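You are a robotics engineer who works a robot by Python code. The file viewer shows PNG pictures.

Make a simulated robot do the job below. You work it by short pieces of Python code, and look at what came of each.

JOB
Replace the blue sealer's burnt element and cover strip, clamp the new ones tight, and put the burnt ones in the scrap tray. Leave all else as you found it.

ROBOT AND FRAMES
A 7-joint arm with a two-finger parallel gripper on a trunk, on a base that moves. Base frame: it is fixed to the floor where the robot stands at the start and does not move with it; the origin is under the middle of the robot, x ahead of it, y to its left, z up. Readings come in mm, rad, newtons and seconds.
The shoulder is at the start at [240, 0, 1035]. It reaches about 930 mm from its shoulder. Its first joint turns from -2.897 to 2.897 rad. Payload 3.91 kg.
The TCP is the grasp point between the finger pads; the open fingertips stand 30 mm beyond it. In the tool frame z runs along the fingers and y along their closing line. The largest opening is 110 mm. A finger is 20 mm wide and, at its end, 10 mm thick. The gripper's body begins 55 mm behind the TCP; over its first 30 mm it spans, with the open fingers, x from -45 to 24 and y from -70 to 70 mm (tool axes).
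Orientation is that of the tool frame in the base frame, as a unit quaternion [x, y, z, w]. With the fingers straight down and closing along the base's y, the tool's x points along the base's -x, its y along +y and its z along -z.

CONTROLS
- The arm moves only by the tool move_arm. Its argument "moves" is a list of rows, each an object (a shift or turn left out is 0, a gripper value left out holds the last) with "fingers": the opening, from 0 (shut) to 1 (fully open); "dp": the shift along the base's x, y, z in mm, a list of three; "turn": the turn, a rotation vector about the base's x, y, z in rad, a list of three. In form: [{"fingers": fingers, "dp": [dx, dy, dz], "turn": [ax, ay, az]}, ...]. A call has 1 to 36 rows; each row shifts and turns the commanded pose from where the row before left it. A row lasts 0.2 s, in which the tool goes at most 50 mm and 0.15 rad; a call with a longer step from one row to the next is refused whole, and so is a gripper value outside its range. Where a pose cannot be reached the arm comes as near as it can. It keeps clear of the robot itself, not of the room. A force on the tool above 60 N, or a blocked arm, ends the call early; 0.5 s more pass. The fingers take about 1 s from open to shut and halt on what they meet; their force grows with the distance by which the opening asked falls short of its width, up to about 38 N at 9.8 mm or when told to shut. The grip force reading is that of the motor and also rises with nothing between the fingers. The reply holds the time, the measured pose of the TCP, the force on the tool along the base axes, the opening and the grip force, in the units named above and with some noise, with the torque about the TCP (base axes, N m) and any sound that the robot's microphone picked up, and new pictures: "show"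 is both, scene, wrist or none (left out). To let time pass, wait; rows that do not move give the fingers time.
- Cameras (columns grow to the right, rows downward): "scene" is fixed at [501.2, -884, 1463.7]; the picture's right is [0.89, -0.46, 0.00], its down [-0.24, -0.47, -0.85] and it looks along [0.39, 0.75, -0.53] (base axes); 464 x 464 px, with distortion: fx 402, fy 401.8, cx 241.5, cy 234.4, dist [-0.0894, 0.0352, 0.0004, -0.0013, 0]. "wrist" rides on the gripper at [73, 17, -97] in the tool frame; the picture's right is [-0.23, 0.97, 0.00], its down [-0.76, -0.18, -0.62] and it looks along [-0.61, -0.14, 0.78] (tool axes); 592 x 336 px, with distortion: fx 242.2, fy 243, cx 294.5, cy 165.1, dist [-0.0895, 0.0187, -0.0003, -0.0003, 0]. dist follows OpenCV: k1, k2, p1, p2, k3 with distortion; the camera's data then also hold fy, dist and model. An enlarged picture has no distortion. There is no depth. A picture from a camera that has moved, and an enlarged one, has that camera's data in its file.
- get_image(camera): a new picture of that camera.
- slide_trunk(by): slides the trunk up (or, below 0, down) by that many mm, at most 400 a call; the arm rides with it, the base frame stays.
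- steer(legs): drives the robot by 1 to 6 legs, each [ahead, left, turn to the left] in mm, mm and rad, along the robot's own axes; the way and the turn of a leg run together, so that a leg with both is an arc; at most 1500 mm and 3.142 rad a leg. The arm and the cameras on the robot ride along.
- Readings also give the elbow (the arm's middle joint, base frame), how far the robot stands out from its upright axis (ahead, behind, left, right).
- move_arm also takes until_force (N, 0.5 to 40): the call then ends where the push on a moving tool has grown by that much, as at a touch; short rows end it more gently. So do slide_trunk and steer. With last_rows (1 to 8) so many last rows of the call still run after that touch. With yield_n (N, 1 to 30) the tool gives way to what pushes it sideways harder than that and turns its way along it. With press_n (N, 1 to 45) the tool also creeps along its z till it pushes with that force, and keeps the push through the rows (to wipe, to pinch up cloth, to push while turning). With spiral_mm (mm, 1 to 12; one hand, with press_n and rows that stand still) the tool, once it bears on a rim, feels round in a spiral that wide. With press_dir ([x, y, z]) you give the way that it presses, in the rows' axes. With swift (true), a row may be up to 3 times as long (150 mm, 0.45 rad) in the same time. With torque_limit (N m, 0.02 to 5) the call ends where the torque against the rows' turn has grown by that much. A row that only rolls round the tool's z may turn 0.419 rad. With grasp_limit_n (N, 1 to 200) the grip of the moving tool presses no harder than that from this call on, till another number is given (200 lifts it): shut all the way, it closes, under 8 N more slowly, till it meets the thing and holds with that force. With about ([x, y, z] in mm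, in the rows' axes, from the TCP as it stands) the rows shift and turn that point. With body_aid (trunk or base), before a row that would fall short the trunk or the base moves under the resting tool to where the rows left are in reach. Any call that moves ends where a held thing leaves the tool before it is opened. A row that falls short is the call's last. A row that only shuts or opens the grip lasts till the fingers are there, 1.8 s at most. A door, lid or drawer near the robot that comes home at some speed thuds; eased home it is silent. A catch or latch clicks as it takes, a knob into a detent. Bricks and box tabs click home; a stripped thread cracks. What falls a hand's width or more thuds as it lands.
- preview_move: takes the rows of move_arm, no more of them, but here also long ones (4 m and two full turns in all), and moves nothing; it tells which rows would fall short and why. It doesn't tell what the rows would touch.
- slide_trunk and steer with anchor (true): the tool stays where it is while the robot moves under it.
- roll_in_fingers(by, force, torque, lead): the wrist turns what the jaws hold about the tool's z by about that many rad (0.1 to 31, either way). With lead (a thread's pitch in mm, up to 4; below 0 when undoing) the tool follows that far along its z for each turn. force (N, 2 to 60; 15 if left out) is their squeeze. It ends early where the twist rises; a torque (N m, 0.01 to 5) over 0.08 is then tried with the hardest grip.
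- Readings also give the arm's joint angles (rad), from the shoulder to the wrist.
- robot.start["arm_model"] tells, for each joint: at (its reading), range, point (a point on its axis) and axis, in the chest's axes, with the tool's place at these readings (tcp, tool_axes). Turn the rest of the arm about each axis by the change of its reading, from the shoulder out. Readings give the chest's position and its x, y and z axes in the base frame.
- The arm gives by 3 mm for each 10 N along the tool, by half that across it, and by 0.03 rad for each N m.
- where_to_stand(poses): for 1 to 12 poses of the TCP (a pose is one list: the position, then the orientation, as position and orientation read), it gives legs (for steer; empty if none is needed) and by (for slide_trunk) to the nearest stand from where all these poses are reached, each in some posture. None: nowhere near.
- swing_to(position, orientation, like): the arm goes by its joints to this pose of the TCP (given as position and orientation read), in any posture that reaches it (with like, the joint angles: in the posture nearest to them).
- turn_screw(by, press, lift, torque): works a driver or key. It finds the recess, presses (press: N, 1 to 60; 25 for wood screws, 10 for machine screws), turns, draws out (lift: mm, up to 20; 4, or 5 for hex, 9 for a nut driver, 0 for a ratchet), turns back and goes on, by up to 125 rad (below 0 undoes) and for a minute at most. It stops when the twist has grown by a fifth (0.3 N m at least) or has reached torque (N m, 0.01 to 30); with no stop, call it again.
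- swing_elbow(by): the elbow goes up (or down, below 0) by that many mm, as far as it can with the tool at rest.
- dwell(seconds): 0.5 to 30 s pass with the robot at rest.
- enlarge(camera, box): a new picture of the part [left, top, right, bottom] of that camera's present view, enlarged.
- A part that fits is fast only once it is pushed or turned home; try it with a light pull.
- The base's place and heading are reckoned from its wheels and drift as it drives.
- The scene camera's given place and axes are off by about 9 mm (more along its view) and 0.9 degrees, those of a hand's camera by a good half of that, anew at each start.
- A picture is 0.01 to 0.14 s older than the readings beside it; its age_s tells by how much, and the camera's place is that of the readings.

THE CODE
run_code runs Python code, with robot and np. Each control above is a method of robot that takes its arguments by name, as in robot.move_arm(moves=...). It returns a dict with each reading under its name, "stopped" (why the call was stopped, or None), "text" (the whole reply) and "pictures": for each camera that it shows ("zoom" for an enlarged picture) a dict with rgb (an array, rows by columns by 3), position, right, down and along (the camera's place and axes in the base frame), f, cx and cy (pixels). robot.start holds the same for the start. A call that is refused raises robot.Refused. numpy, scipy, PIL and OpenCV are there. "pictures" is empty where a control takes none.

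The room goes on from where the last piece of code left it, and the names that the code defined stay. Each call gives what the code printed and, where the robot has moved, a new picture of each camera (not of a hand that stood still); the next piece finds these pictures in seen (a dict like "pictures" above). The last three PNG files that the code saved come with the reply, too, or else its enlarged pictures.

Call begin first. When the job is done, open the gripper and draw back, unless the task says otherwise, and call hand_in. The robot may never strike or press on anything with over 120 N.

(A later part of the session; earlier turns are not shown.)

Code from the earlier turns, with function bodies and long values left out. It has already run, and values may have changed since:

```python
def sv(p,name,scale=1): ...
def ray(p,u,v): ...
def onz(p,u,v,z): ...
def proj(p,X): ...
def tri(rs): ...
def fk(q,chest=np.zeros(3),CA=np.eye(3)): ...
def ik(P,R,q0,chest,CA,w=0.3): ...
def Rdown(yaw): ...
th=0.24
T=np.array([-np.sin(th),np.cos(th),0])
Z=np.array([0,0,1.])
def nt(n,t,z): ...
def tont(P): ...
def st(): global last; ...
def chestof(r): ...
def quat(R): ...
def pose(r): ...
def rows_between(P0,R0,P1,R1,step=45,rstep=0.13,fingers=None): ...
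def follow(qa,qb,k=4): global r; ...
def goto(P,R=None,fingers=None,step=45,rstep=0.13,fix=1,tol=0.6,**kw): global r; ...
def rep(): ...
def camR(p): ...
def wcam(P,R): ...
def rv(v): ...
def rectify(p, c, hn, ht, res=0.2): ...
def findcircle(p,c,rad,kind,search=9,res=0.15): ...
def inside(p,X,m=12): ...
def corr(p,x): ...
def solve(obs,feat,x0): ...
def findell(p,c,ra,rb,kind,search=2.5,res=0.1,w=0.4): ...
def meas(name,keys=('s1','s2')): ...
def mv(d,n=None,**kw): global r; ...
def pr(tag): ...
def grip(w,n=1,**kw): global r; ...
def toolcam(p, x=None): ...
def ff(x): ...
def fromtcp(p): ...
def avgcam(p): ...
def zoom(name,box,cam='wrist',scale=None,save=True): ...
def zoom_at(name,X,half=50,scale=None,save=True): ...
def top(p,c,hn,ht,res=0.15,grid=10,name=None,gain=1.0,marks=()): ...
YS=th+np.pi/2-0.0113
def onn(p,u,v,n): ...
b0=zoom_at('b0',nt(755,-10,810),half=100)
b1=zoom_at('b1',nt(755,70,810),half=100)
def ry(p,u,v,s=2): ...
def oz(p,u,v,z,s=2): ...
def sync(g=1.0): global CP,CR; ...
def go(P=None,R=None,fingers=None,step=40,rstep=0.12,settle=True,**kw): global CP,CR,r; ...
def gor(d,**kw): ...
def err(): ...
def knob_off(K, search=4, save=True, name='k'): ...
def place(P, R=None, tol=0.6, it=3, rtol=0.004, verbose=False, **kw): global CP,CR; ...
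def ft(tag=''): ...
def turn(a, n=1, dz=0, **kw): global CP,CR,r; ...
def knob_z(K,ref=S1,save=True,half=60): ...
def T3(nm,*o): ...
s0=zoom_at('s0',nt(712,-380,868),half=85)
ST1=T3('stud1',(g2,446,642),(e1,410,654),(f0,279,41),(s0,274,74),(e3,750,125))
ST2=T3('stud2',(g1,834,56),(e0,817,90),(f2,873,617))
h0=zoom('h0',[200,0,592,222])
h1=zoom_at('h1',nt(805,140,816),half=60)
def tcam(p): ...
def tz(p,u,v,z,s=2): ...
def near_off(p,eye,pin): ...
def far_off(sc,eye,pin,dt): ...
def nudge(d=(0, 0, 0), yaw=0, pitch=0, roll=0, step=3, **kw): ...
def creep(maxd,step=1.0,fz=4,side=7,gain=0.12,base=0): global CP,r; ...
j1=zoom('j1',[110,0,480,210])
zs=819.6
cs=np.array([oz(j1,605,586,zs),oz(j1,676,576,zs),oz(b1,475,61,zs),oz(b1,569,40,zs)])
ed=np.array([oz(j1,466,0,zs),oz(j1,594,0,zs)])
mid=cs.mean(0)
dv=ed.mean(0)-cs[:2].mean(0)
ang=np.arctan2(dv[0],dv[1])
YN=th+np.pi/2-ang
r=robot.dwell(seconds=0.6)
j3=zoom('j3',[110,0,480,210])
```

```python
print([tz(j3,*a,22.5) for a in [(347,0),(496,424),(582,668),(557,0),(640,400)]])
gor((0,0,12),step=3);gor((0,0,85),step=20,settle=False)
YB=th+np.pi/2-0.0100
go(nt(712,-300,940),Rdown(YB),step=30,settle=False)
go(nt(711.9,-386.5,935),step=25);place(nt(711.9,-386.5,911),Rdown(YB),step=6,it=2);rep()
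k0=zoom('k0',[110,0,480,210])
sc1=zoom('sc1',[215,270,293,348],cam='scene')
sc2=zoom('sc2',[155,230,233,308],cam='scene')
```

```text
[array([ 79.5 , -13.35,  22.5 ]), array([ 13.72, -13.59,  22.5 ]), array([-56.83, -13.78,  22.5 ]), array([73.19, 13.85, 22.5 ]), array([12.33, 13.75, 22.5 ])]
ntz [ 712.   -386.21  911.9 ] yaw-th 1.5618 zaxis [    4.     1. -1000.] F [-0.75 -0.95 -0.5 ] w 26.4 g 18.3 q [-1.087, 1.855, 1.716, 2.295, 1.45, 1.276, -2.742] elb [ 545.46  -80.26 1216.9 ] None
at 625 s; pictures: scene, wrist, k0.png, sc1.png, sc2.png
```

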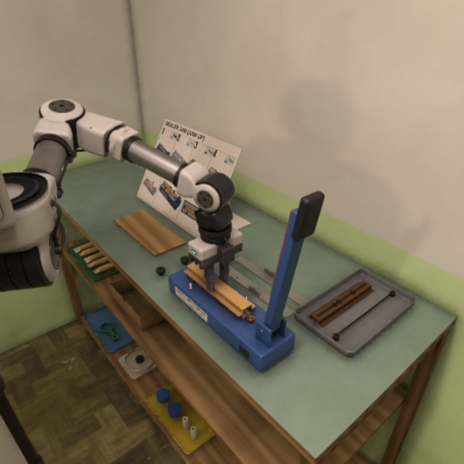

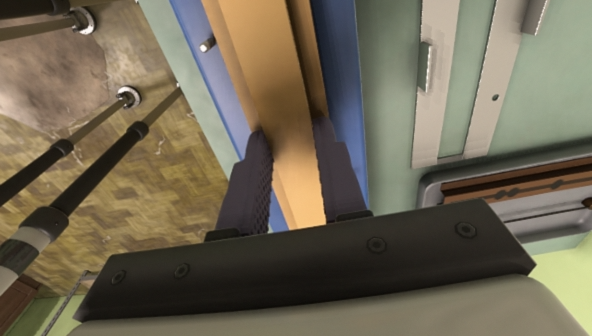

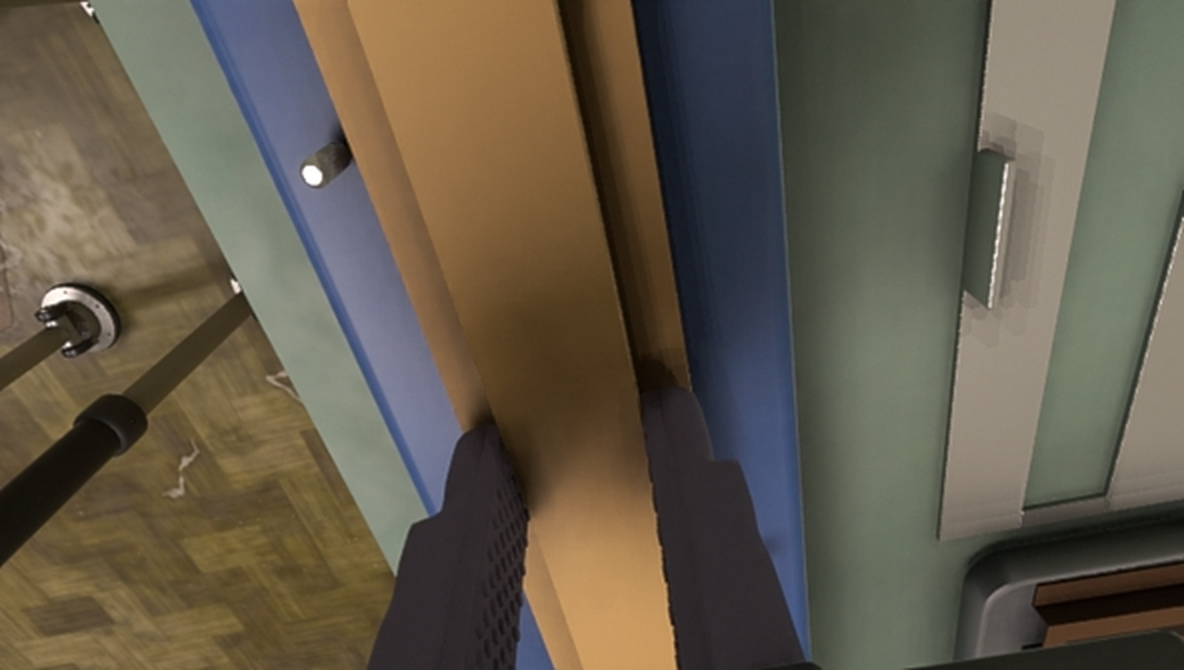

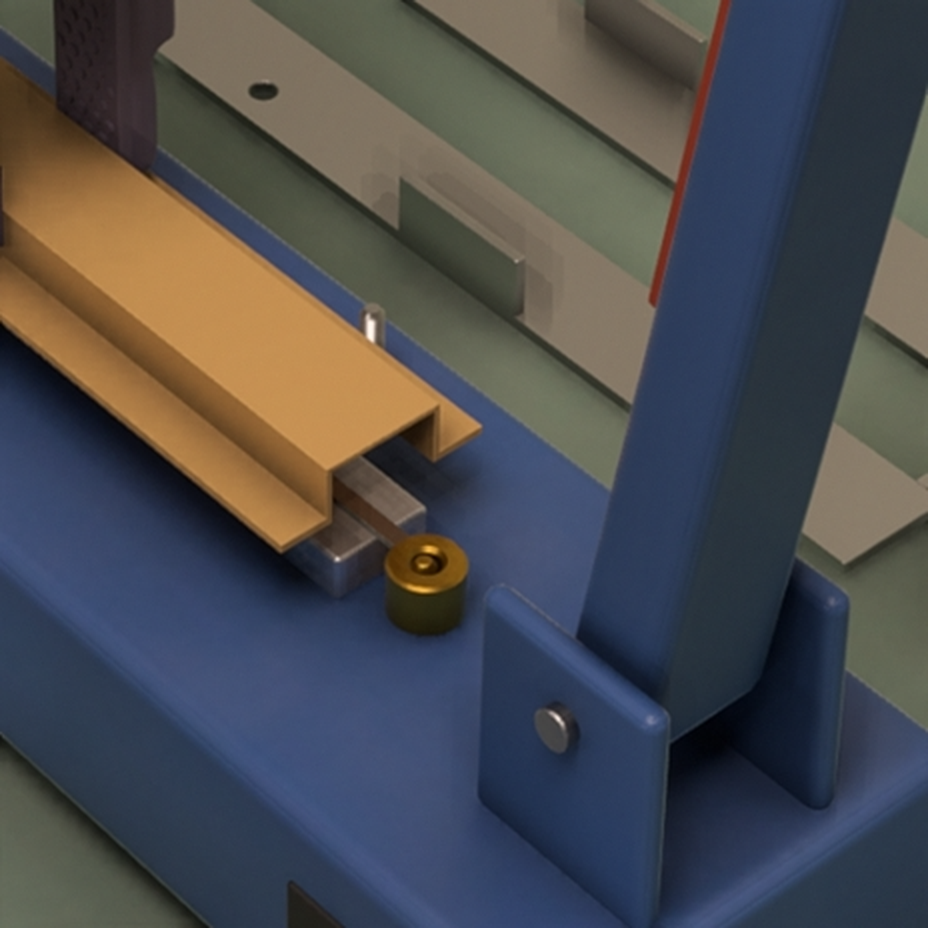

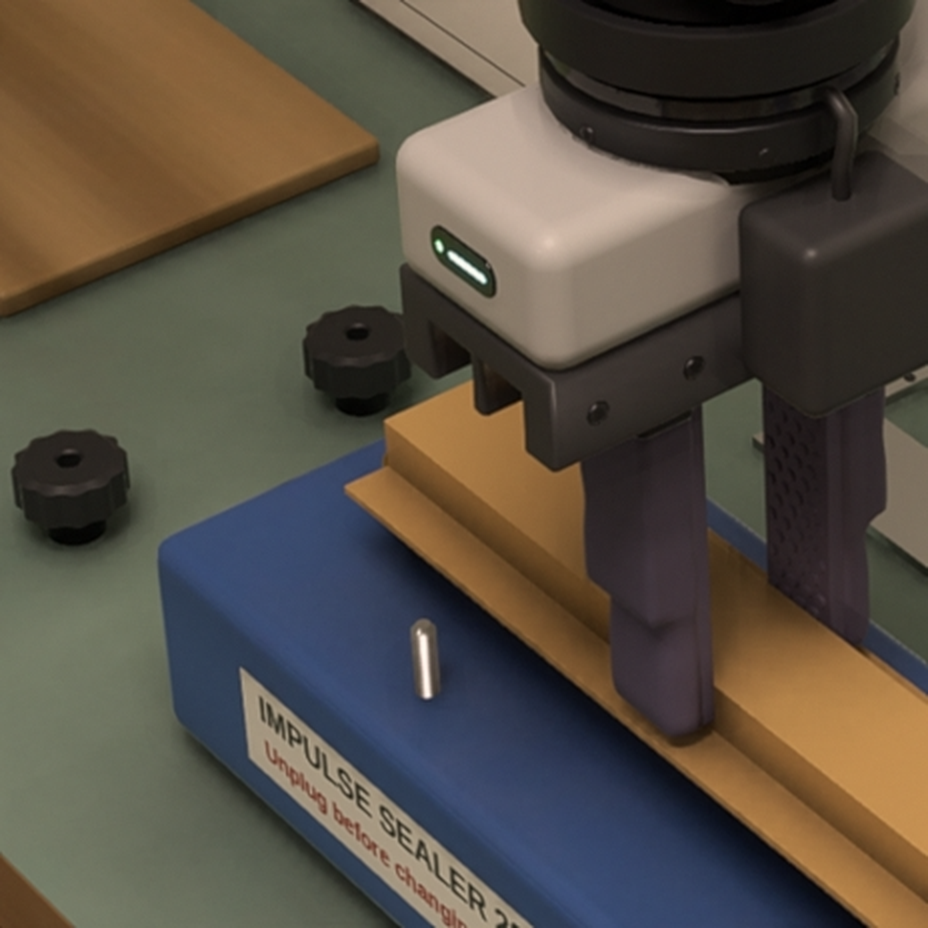

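```python
def w_of(p,uv,z):
    P,R=p['tcp'];o,d=ray(tcam(p),(uv[0]+.5)/2-.5,(uv[1]+.5)/2-.5);o=P+R@o;d=R@d
    return tont(o+d*(z-o[2])/d[2])
print('stud',w_of(k0,(313,174),872.3),'edge',w_of(k0,(774,5),856),w_of(k0,(811,655),856))
print('ref edge (strip removal view)',w_of(s0,(857,5),856),w_of(s0,(879,425),856),w_of(s0,(274,74),872.3))
ok=nudge((0,0,-14),step=1,until_force=3);r=robot.dwell(seconds=0.5);ft()
sc1=zoom('sc1',[215,270,293,348],cam='scene')
sc2=zoom('sc2',[155,230,233,308],cam='scene')
```

```text
stud [ 678.96 -326.76  872.3 ] edge [ 762.06 -323.03  856.  ] [ 760.18 -492.21  856.  ]
ref edge (strip removal view) [ 762.63 -341.17  856.  ] [ 761.16 -416.14  856.  ] [ 679.86 -326.99  872.3 ]
STOP stopped in row 12: the force on the tool changed by as much as was asked; the commanded pose now lies on the row's line, as far along as the tool got 
 P [ 710.65 -387.12  901.  ] F [-0.11 -0.12  0.11] M [-0.02 -0.   -0.03] w 26.4 g 18.9 q7 -2.752
at 628 s; pictures: scene, wrist, sc1.png, sc2.png
```

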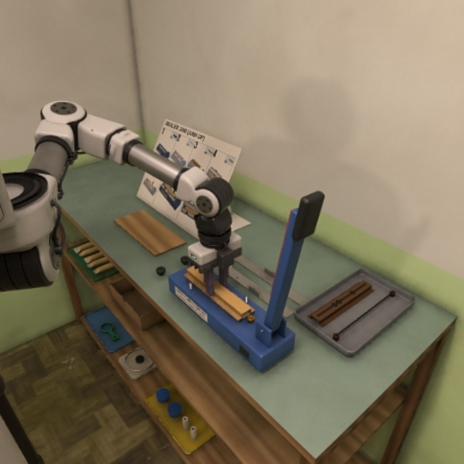

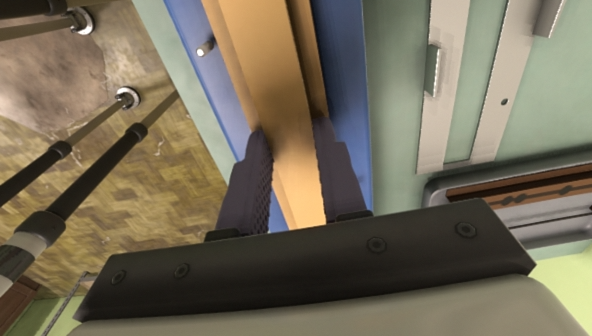

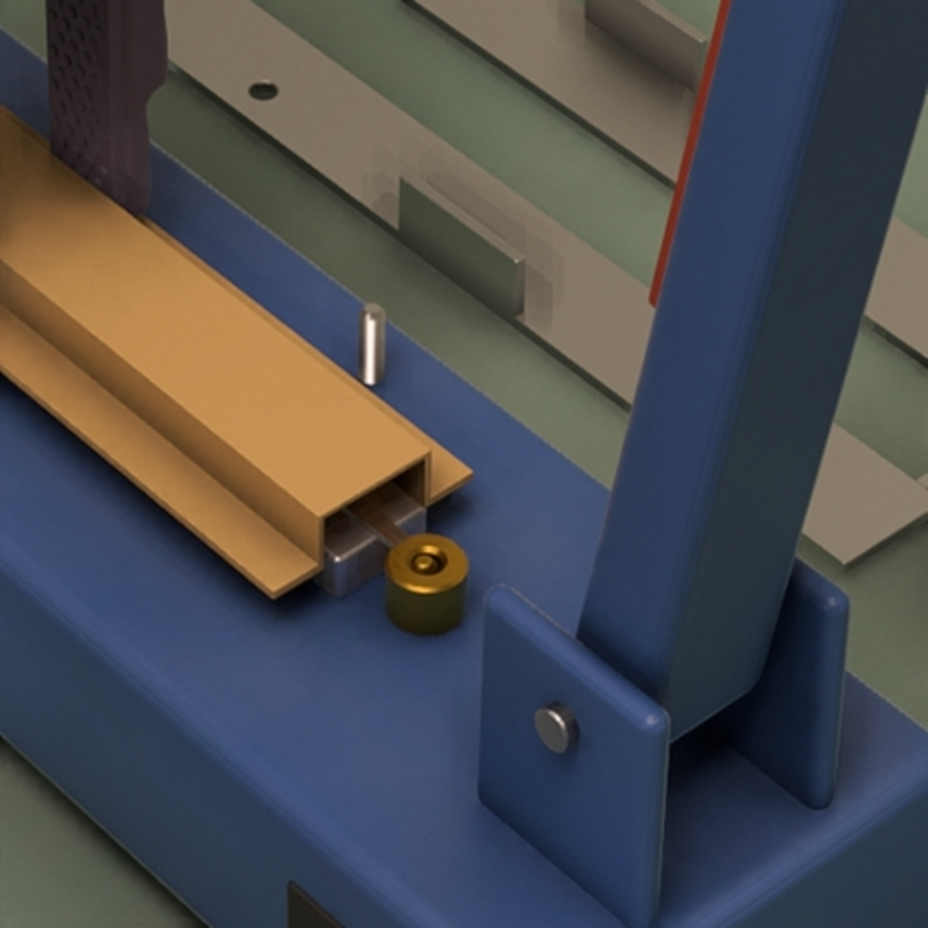

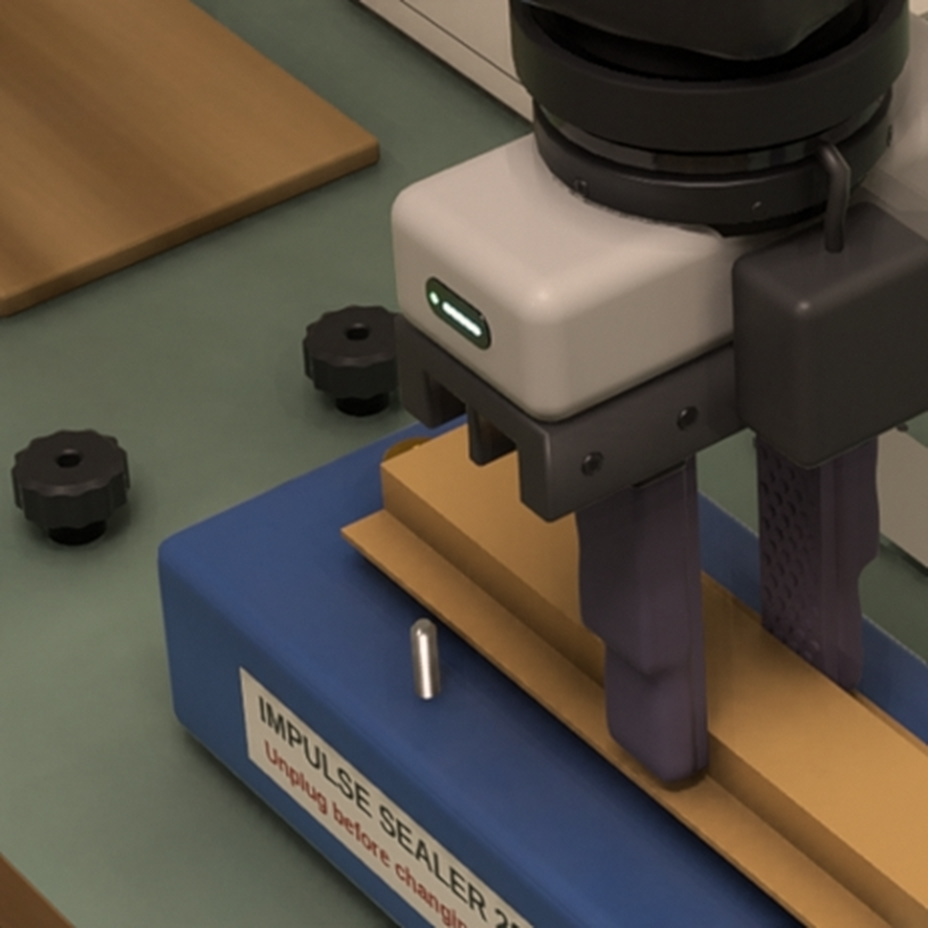

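```python
nudge((1.4,0,0.5),step=1);ft()
creep(12,step=1.2,fz=3.5)
sc1=zoom('sc1',[215,270,293,348],cam='scene')
sc2=zoom('sc2',[155,230,233,308],cam='scene')
```

```text
P [ 711.35 -386.78  901.3 ] F [-0.07  0.08 -0.22] M [ 0.04  0.01 -0.01] w 26.4 g 18.4 q7 -2.749 
0 P [ 712.2  -385.85  898.  ] F [-0.02 -0.28 -0.29] M [0.   0.   0.02] w 26.4 g 18.4 q7 -2.745 
1 P [ 713.08 -387.3   897.9 ] F [-0.47  0.01 -0.4 ] M [0.   0.01 0.04] w 26.4 g 18.3 q7 -2.751 
2 P [ 712.91 -387.16  896.6 ] F [-0.19  0.26 -0.34] M [-0.03 -0.03  0.  ] w 26.4 g 18.4 q7 -2.754 
3 P [ 712.03 -387.35  895.3 ] F [0.09 0.15 0.1 ] M [ 0.02  0.   -0.03] w 26.4 g 19.1 q7 -2.754 
4 P [ 713.03 -387.5   894.5 ] F [ 0.07  0.1  -0.48] M [-0.    0.04 -0.02] w 26.4 g 18.3 q7 -2.756 
5 P [ 712.28 -387.62  894.5 ] F [ 0.27  0.2  -0.42] M [0. 0. 0.] w 26.4 g 18.6 q7 -2.756 
6 P [ 712.15 -386.46  892.4 ] F [ 0.    0.09 -0.57] M [-0.01 -0.01  0.  ] w 26.4 g 18.9 q7 -2.758 
7 P [ 711.62 -386.53  891.4 ] F [ 0.    0.05 -0.08] M [-0.   -0.01 -0.02] w 26.4 g 18.8 q7 -2.754 
8 P [ 711.16 -387.55  891.1 ] F [0.67 0.9  3.04] M [-0.03  0.02  0.  ] w 26.4 g 18.1 q7 -2.756 
9 P [ 711.14 -387.65  891.  ] F [0.21 0.02 5.24] M [ 0.    0.06 -0.02] w 26.4 g 19.2 q7 -2.756
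at 641 s; pictures: scene, wrist, sc1.png, sc2.png
```

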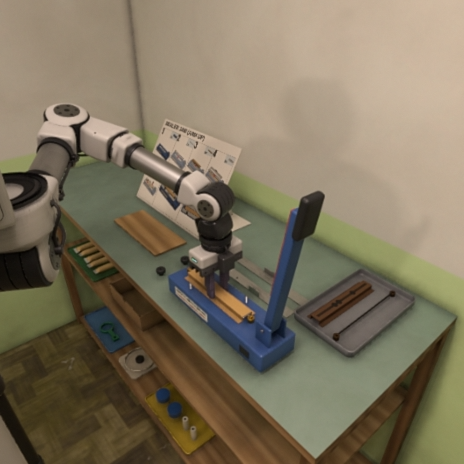

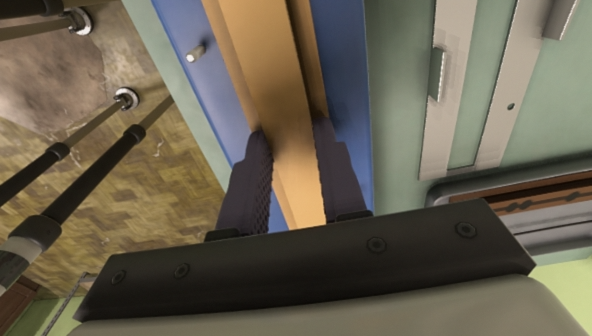

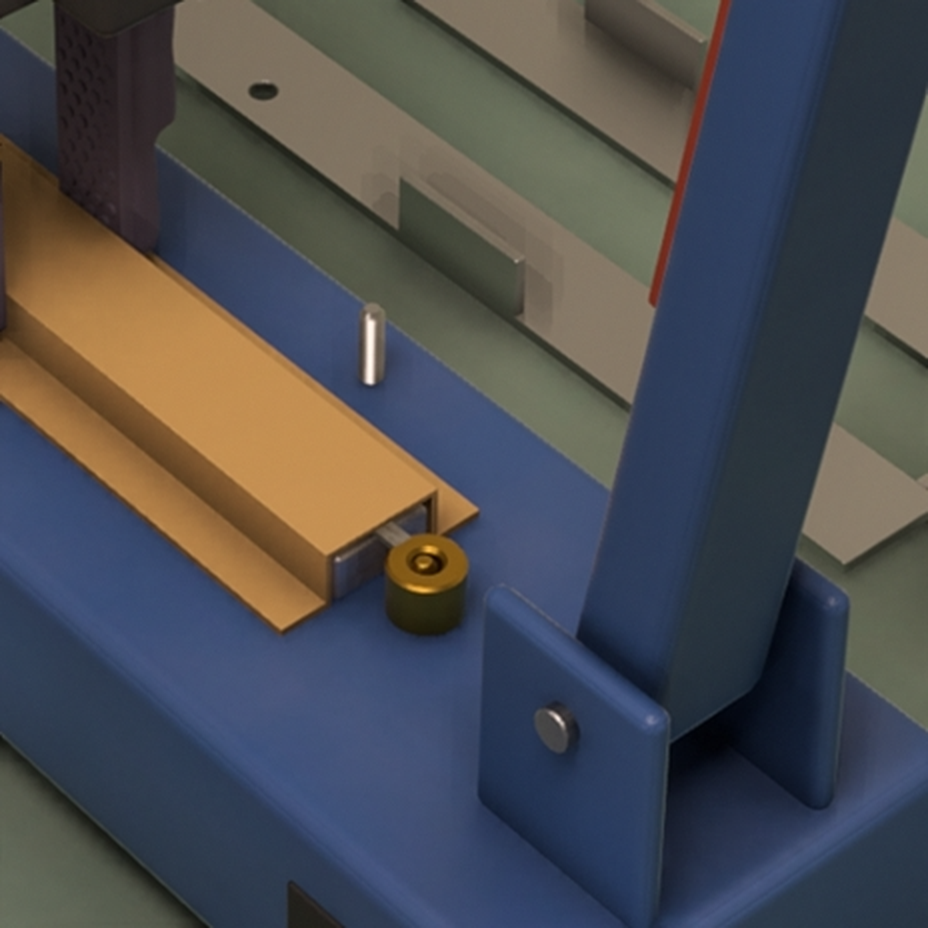

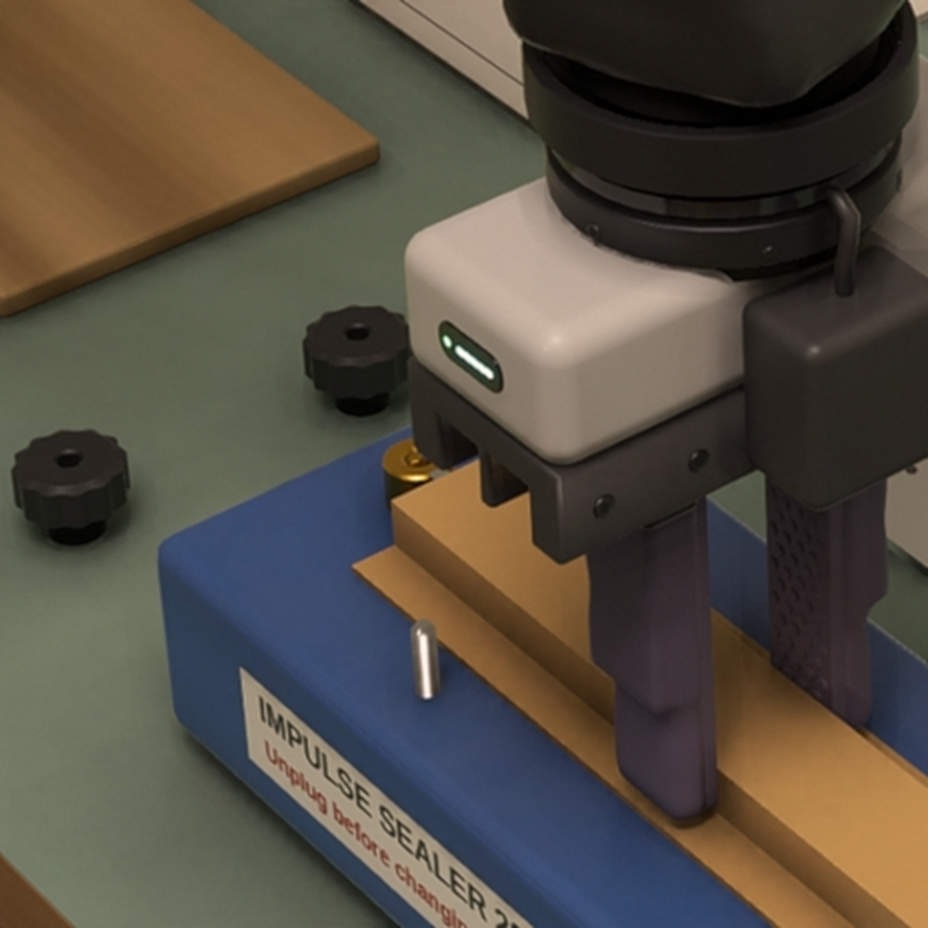

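```python
gor((0,0,1.2));ft()
grip(42,3,grasp_limit_n=200);r=robot.dwell(seconds=0.5);ft()
gor((0,0,20),step=5);gor((0,0,25))
go(nt(712,-300,940),fingers=104/110);m0=zoom_at('m0',nt(708,-305,866),half=60,save=False)
go(nt(712,-455,940));m1=zoom_at('m1',nt(715,-475,866),half=60,save=False)
sv(np.hstack([top(m0,(712,-303,868),45,42,res=0.125,gain=1.2),top(m1,(712,-472,868),45,42,res=0.125,gain=1.2)]),'t.png')
```

```text
P [ 711.14 -387.65  891.1 ] F [0.51 0.24 2.97] M [ 0.02  0.03 -0.02] w 26.4 g 18.8 q7 -2.756 
 P [ 711.47 -386.7   891.1 ] F [0.18 0.06 0.19] M [-0.02  0.04  0.  ] w 42.5 g 0.1 q7 -2.752
at 649 s; pictures: scene, wrist, t.png
```

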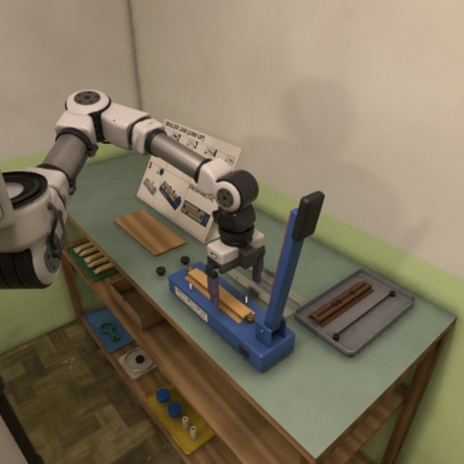

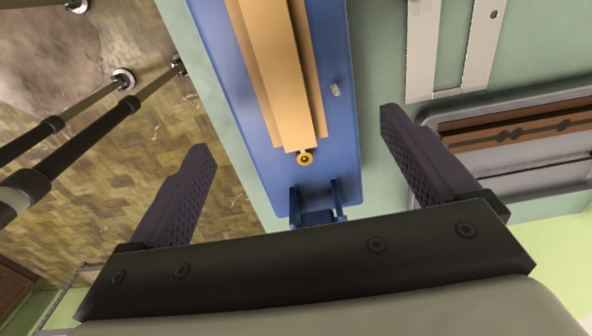

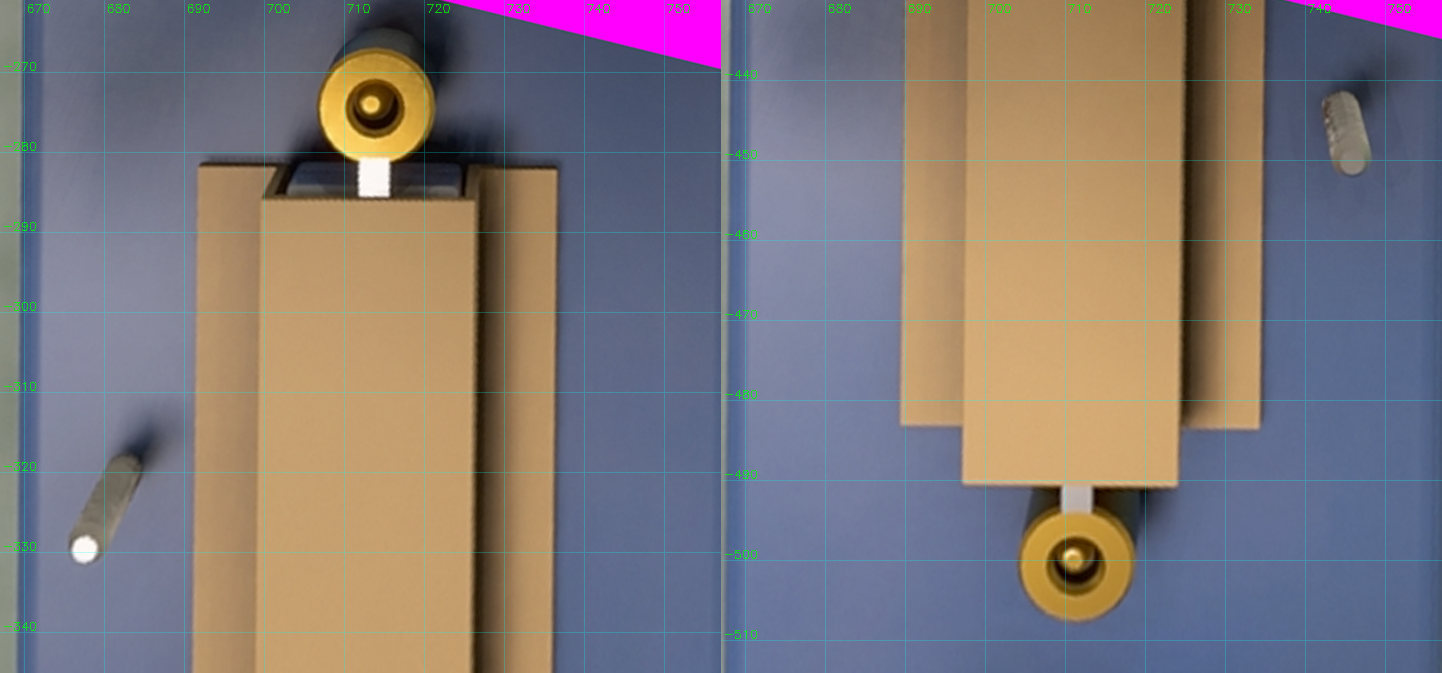

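```python
go(nt(865,-375,940),Rdown(YS),step=30,settle=False)
place(nt(865.6,-375,862),step=20,it=2);rep()
n0=zoom('n0',[110,0,480,210])
```

```text
ntz [ 865.57 -374.58  861.3 ] yaw-th 1.559 zaxis [   -5.     6. -1000.] F [0.41 1.24 0.6 ] w 104.0 g 0.1 q [-0.831, 1.731, 1.847, 1.74, 1.454, 1.283, -2.44] elb [ 621.87 -131.49 1167.3 ] None
at 654 s; pictures: scene, wrist, n0.png
```

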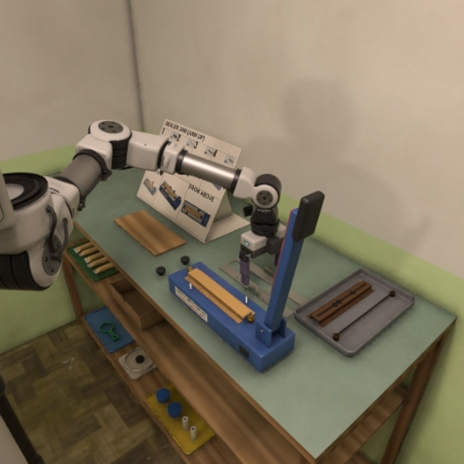

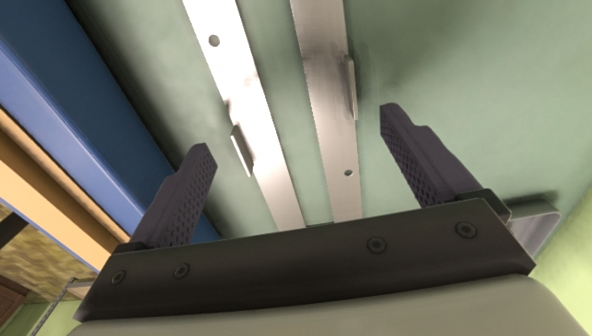

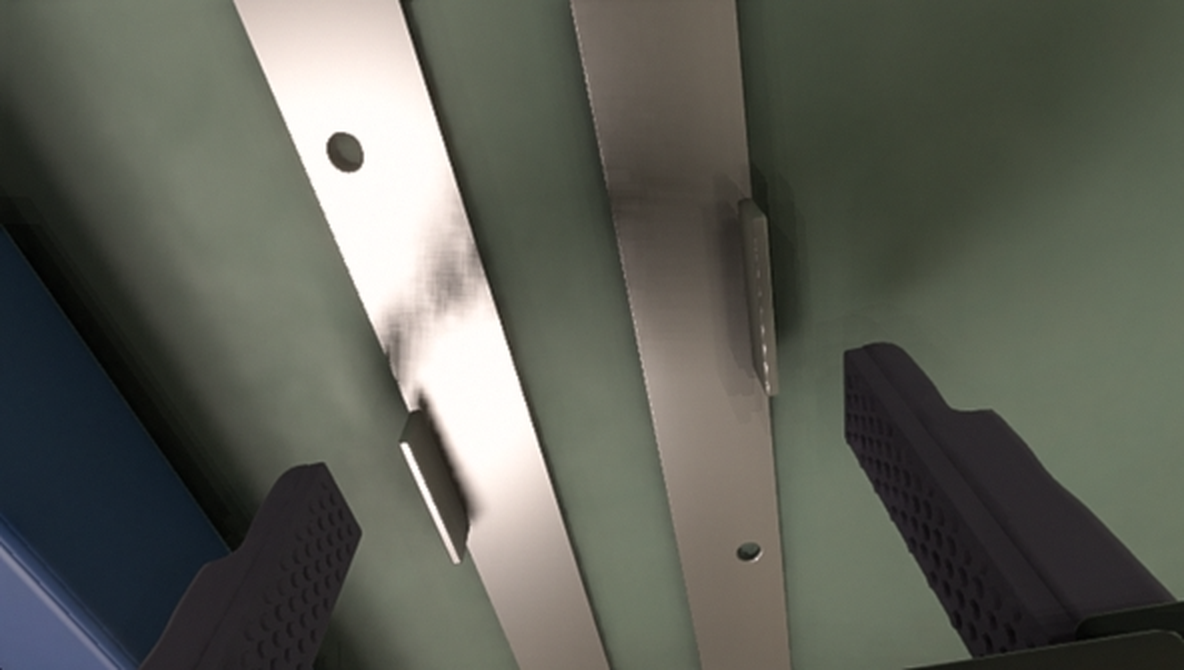

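```python
H1=w_of(n0,(345,152),802.5);H2=w_of(n0,(750,553),802.5);fc=(H1+H2)/2;print(H1,H2,fc,H1-H2,ST1-ST2)
place(nt(fc[0],fc[1],835),step=3,it=2,until_force=4);rep()
grip(0,3);r=robot.dwell(seconds=0.6);ft('grip')
sync(0.3)
gor((0,0,12),step=3);ft();gor((0,0,90),step=20);ft()
n1=zoom('n1',[160,20,400,215])
print(n1['rgb'].shape)
```

```text
[ 832.62 -314.83  802.5 ] [ 898.77 -435.6   802.5 ] [ 865.69 -375.22  802.5 ] [-66.15 120.78   0.  ] [-66.25 122.18   3.21]
ntz [ 865.62 -375.63  834.6 ] yaw-th 1.5562 zaxis [    3.     2. -1000.] F [0.05 0.19 0.1 ] w 104.0 g 0.1 q [-0.826, 1.681, 1.873, 1.731, 1.508, 1.257, -2.449] elb [ 619.35 -131.28 1150.9 ] None
grip P [ 865.79 -374.12  834.7 ] F [-0.19  0.2   0.47] M [ 0.09 -0.08  0.02] w 85.6 g 37.9 q7 -2.454 
 P [ 866.62 -375.77  848.1 ] F [ 0.2   0.23 -3.37] M [-0.    0.02  0.01] w 85.6 g 37.8 q7 -2.452 
 P [ 866.45 -376.04  934.7 ] F [ 0.03  0.   -3.71] M [-0.04 -0.01  0.02] w 85.6 g 37.8 q7 -2.429 
(335, 592, 3)
at 665 s; pictures: scene, wrist, n1.png
```

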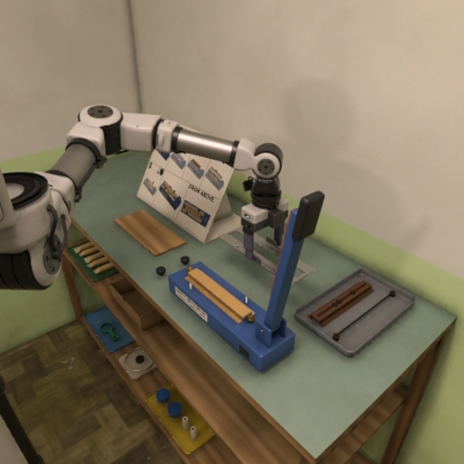

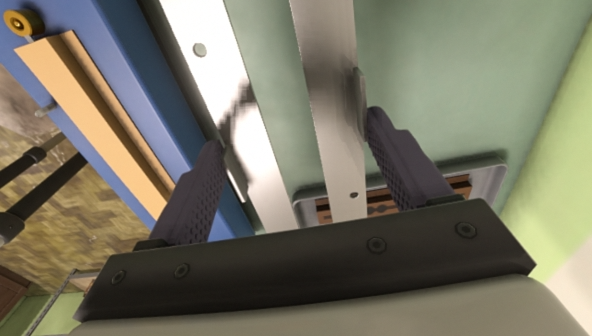

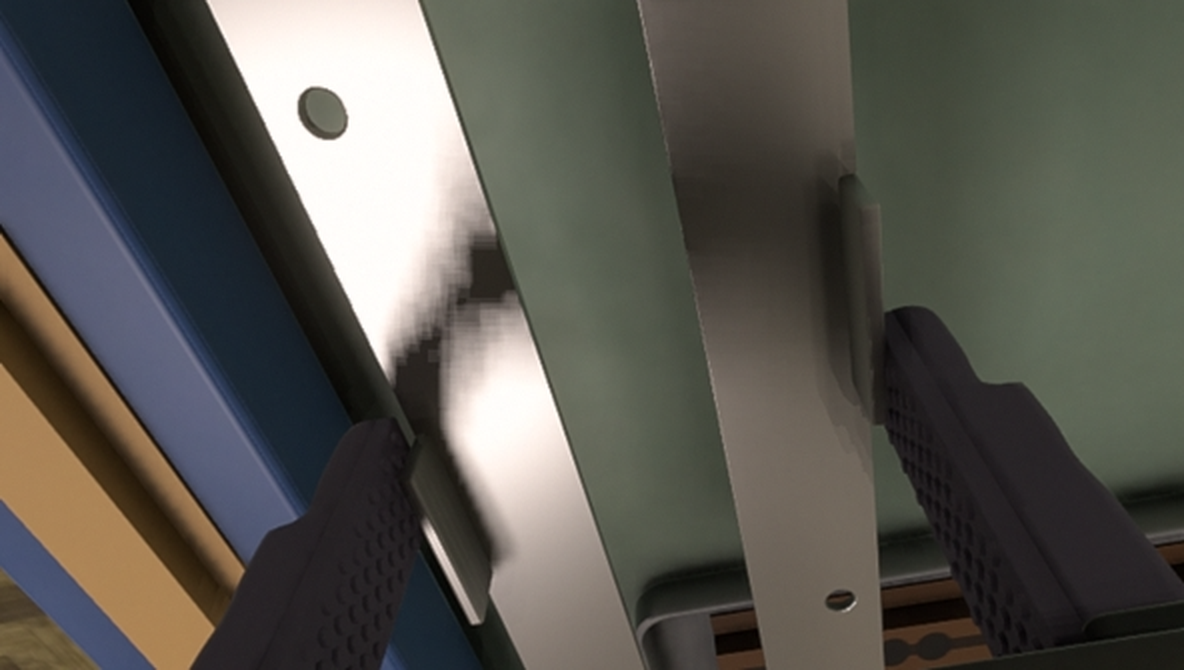

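```python
h1t=tz(n1,323,113,32.2);h2t=tz(n1,841,601,32.2);print(h1t,h2t,np.linalg.norm(h1t-h2t))
S1w=np.array([678.8,-326.9]);S2w=np.array([745.2,-448.0])
a_t=np.arctan2(-(h1t-h2t)[1],(h1t-h2t)[0]);a_w=np.arctan2(*(S1w-S2w)[::-1])
YF=th+a_w-a_t;print('yaw',YF-th)
mt=(h1t+h2t)/2;tgt=nt(*((S1w+S2w)/2),0)-Rdown(YF)@np.r_[mt[:2],0];print(tont(tgt))
go(tgt+Z*938+T*8,Rdown(YF),step=20);go(tgt+Z*930,step=8)
place(tgt+Z*913,Rdown(YF),step=4,it=2,until_force=4);rep()
o0=zoom('o0',[160,20,400,215])
sc1=zoom('sc1',[200,255,293,348],cam='scene')
sc2=zoom('sc2',[155,240,233,318],cam='scene')
```

```text
[ 59.55 -33.21  32.2 ] [-60.55  33.45  32.2 ] 137.36198659078153
yaw 1.5656794315701987
[ 711.88 -386.95    0.  ]
ntz [ 711.69 -387.07  912.5 ] yaw-th 1.5634 zaxis [    0.     3. -1000.] F [-0.15  0.24 -3.1 ] w 85.6 g 37.9 q [-1.084, 1.871, 1.716, 2.293, 1.435, 1.269, -2.744] elb [ 544.68  -80.48 1222.3 ] None
at 670 s; pictures: scene, wrist, o0.png, sc1.png, sc2.png
```

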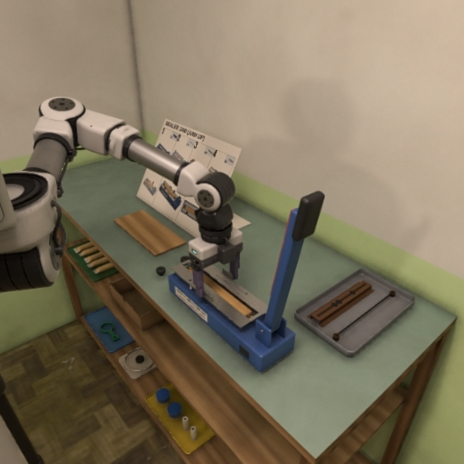

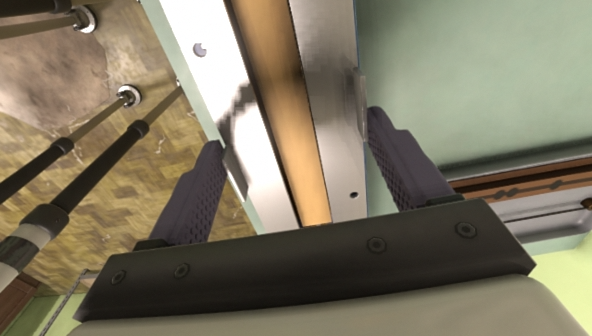

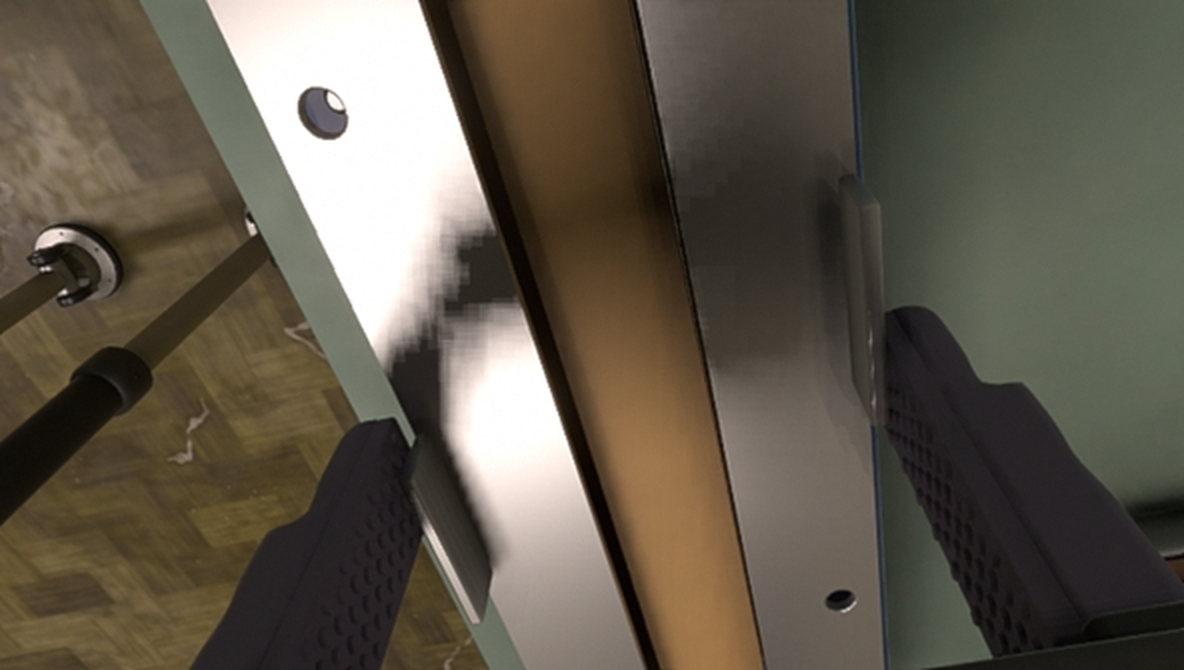

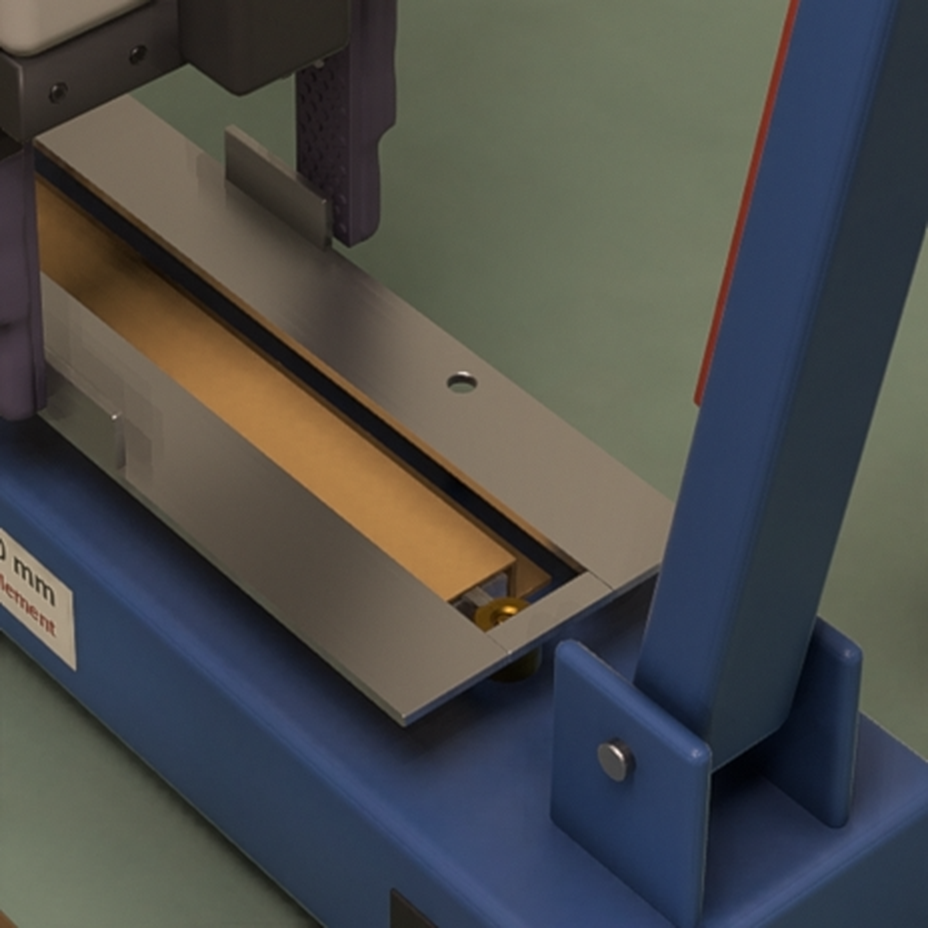

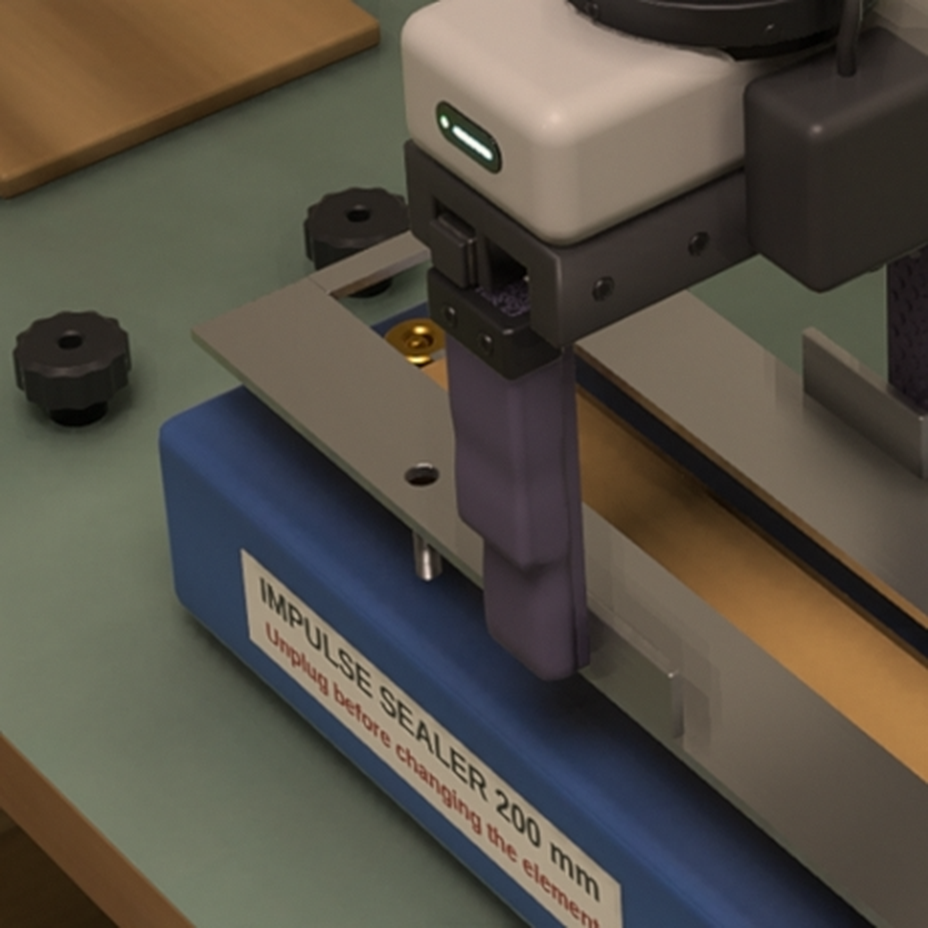

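```python
P,R=o0['tcp'];hw=tont(P+R@h1t);sw=w_of(o0,(336,102),872.5);print(hw,sw,hw-sw)
d=-(hw-sw)[:2]*0.7
nudge((d[0],d[1],-2.5),step=1);ft()
creep(8,step=1.0,fz=2.5,base=-3.6)
o1=zoom('o1',[160,20,400,215])
sc1=zoom('sc1',[200,255,293,348],cam='scene')
```

```text
[ 678.94 -327.18  880.46] [ 678.5  -327.12  872.5 ] [ 0.43 -0.05  7.96]
 P [ 712.08 -387.57  909.3 ] F [-0.06  0.45 -3.45] M [-0.03 -0.03 -0.03] w 85.6 g 36.9 q7 -2.749 
0 P [ 710.99 -387.82  907.2 ] F [ 0.23 -0.21 -3.76] M [0.01 0.02 0.01] w 85.6 g 37.5 q7 -2.745 
1 P [ 711.76 -386.36  908.5 ] F [-0.21  0.2  -3.29] M [-0.02  0.    0.  ] w 85.6 g 37.7 q7 -2.745 
2 P [ 712.47 -386.84  907.7 ] F [-0.09  0.03 -3.83] M [ 0.03 -0.01  0.  ] w 85.6 g 37.9 q7 -2.747 
3 P [ 712.87 -385.19  906.2 ] F [ 0.17 -0.49 -3.34] M [0.   0.01 0.03] w 85.6 g 37.5 q7 -2.745 
4 P [ 712.32 -386.19  904.4 ] F [-0.02  0.01 -3.47] M [0.   0.01 0.01] w 85.6 g 38.0 q7 -2.747 
5 P [ 711.76 -385.12  903.1 ] F [ 0.34  0.29 -3.37] M [ 0.    0.   -0.02] w 85.6 g 38.0 q7 -2.747 
6 P [ 711.76 -385.12  903.1 ] F [-0.21  0.16 -3.56] M [-0.   -0.01  0.01] w 85.6 g 38.0 q7 -2.747 
7 P [ 711.08 -386.2   901.8 ] F [ 0.02 -0.12 -3.73] M [-0.    0.03  0.  ] w 85.6 g 38.0 q7 -2.751
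at 681 s; pictures: scene, wrist, o1.png, sc1.png
```

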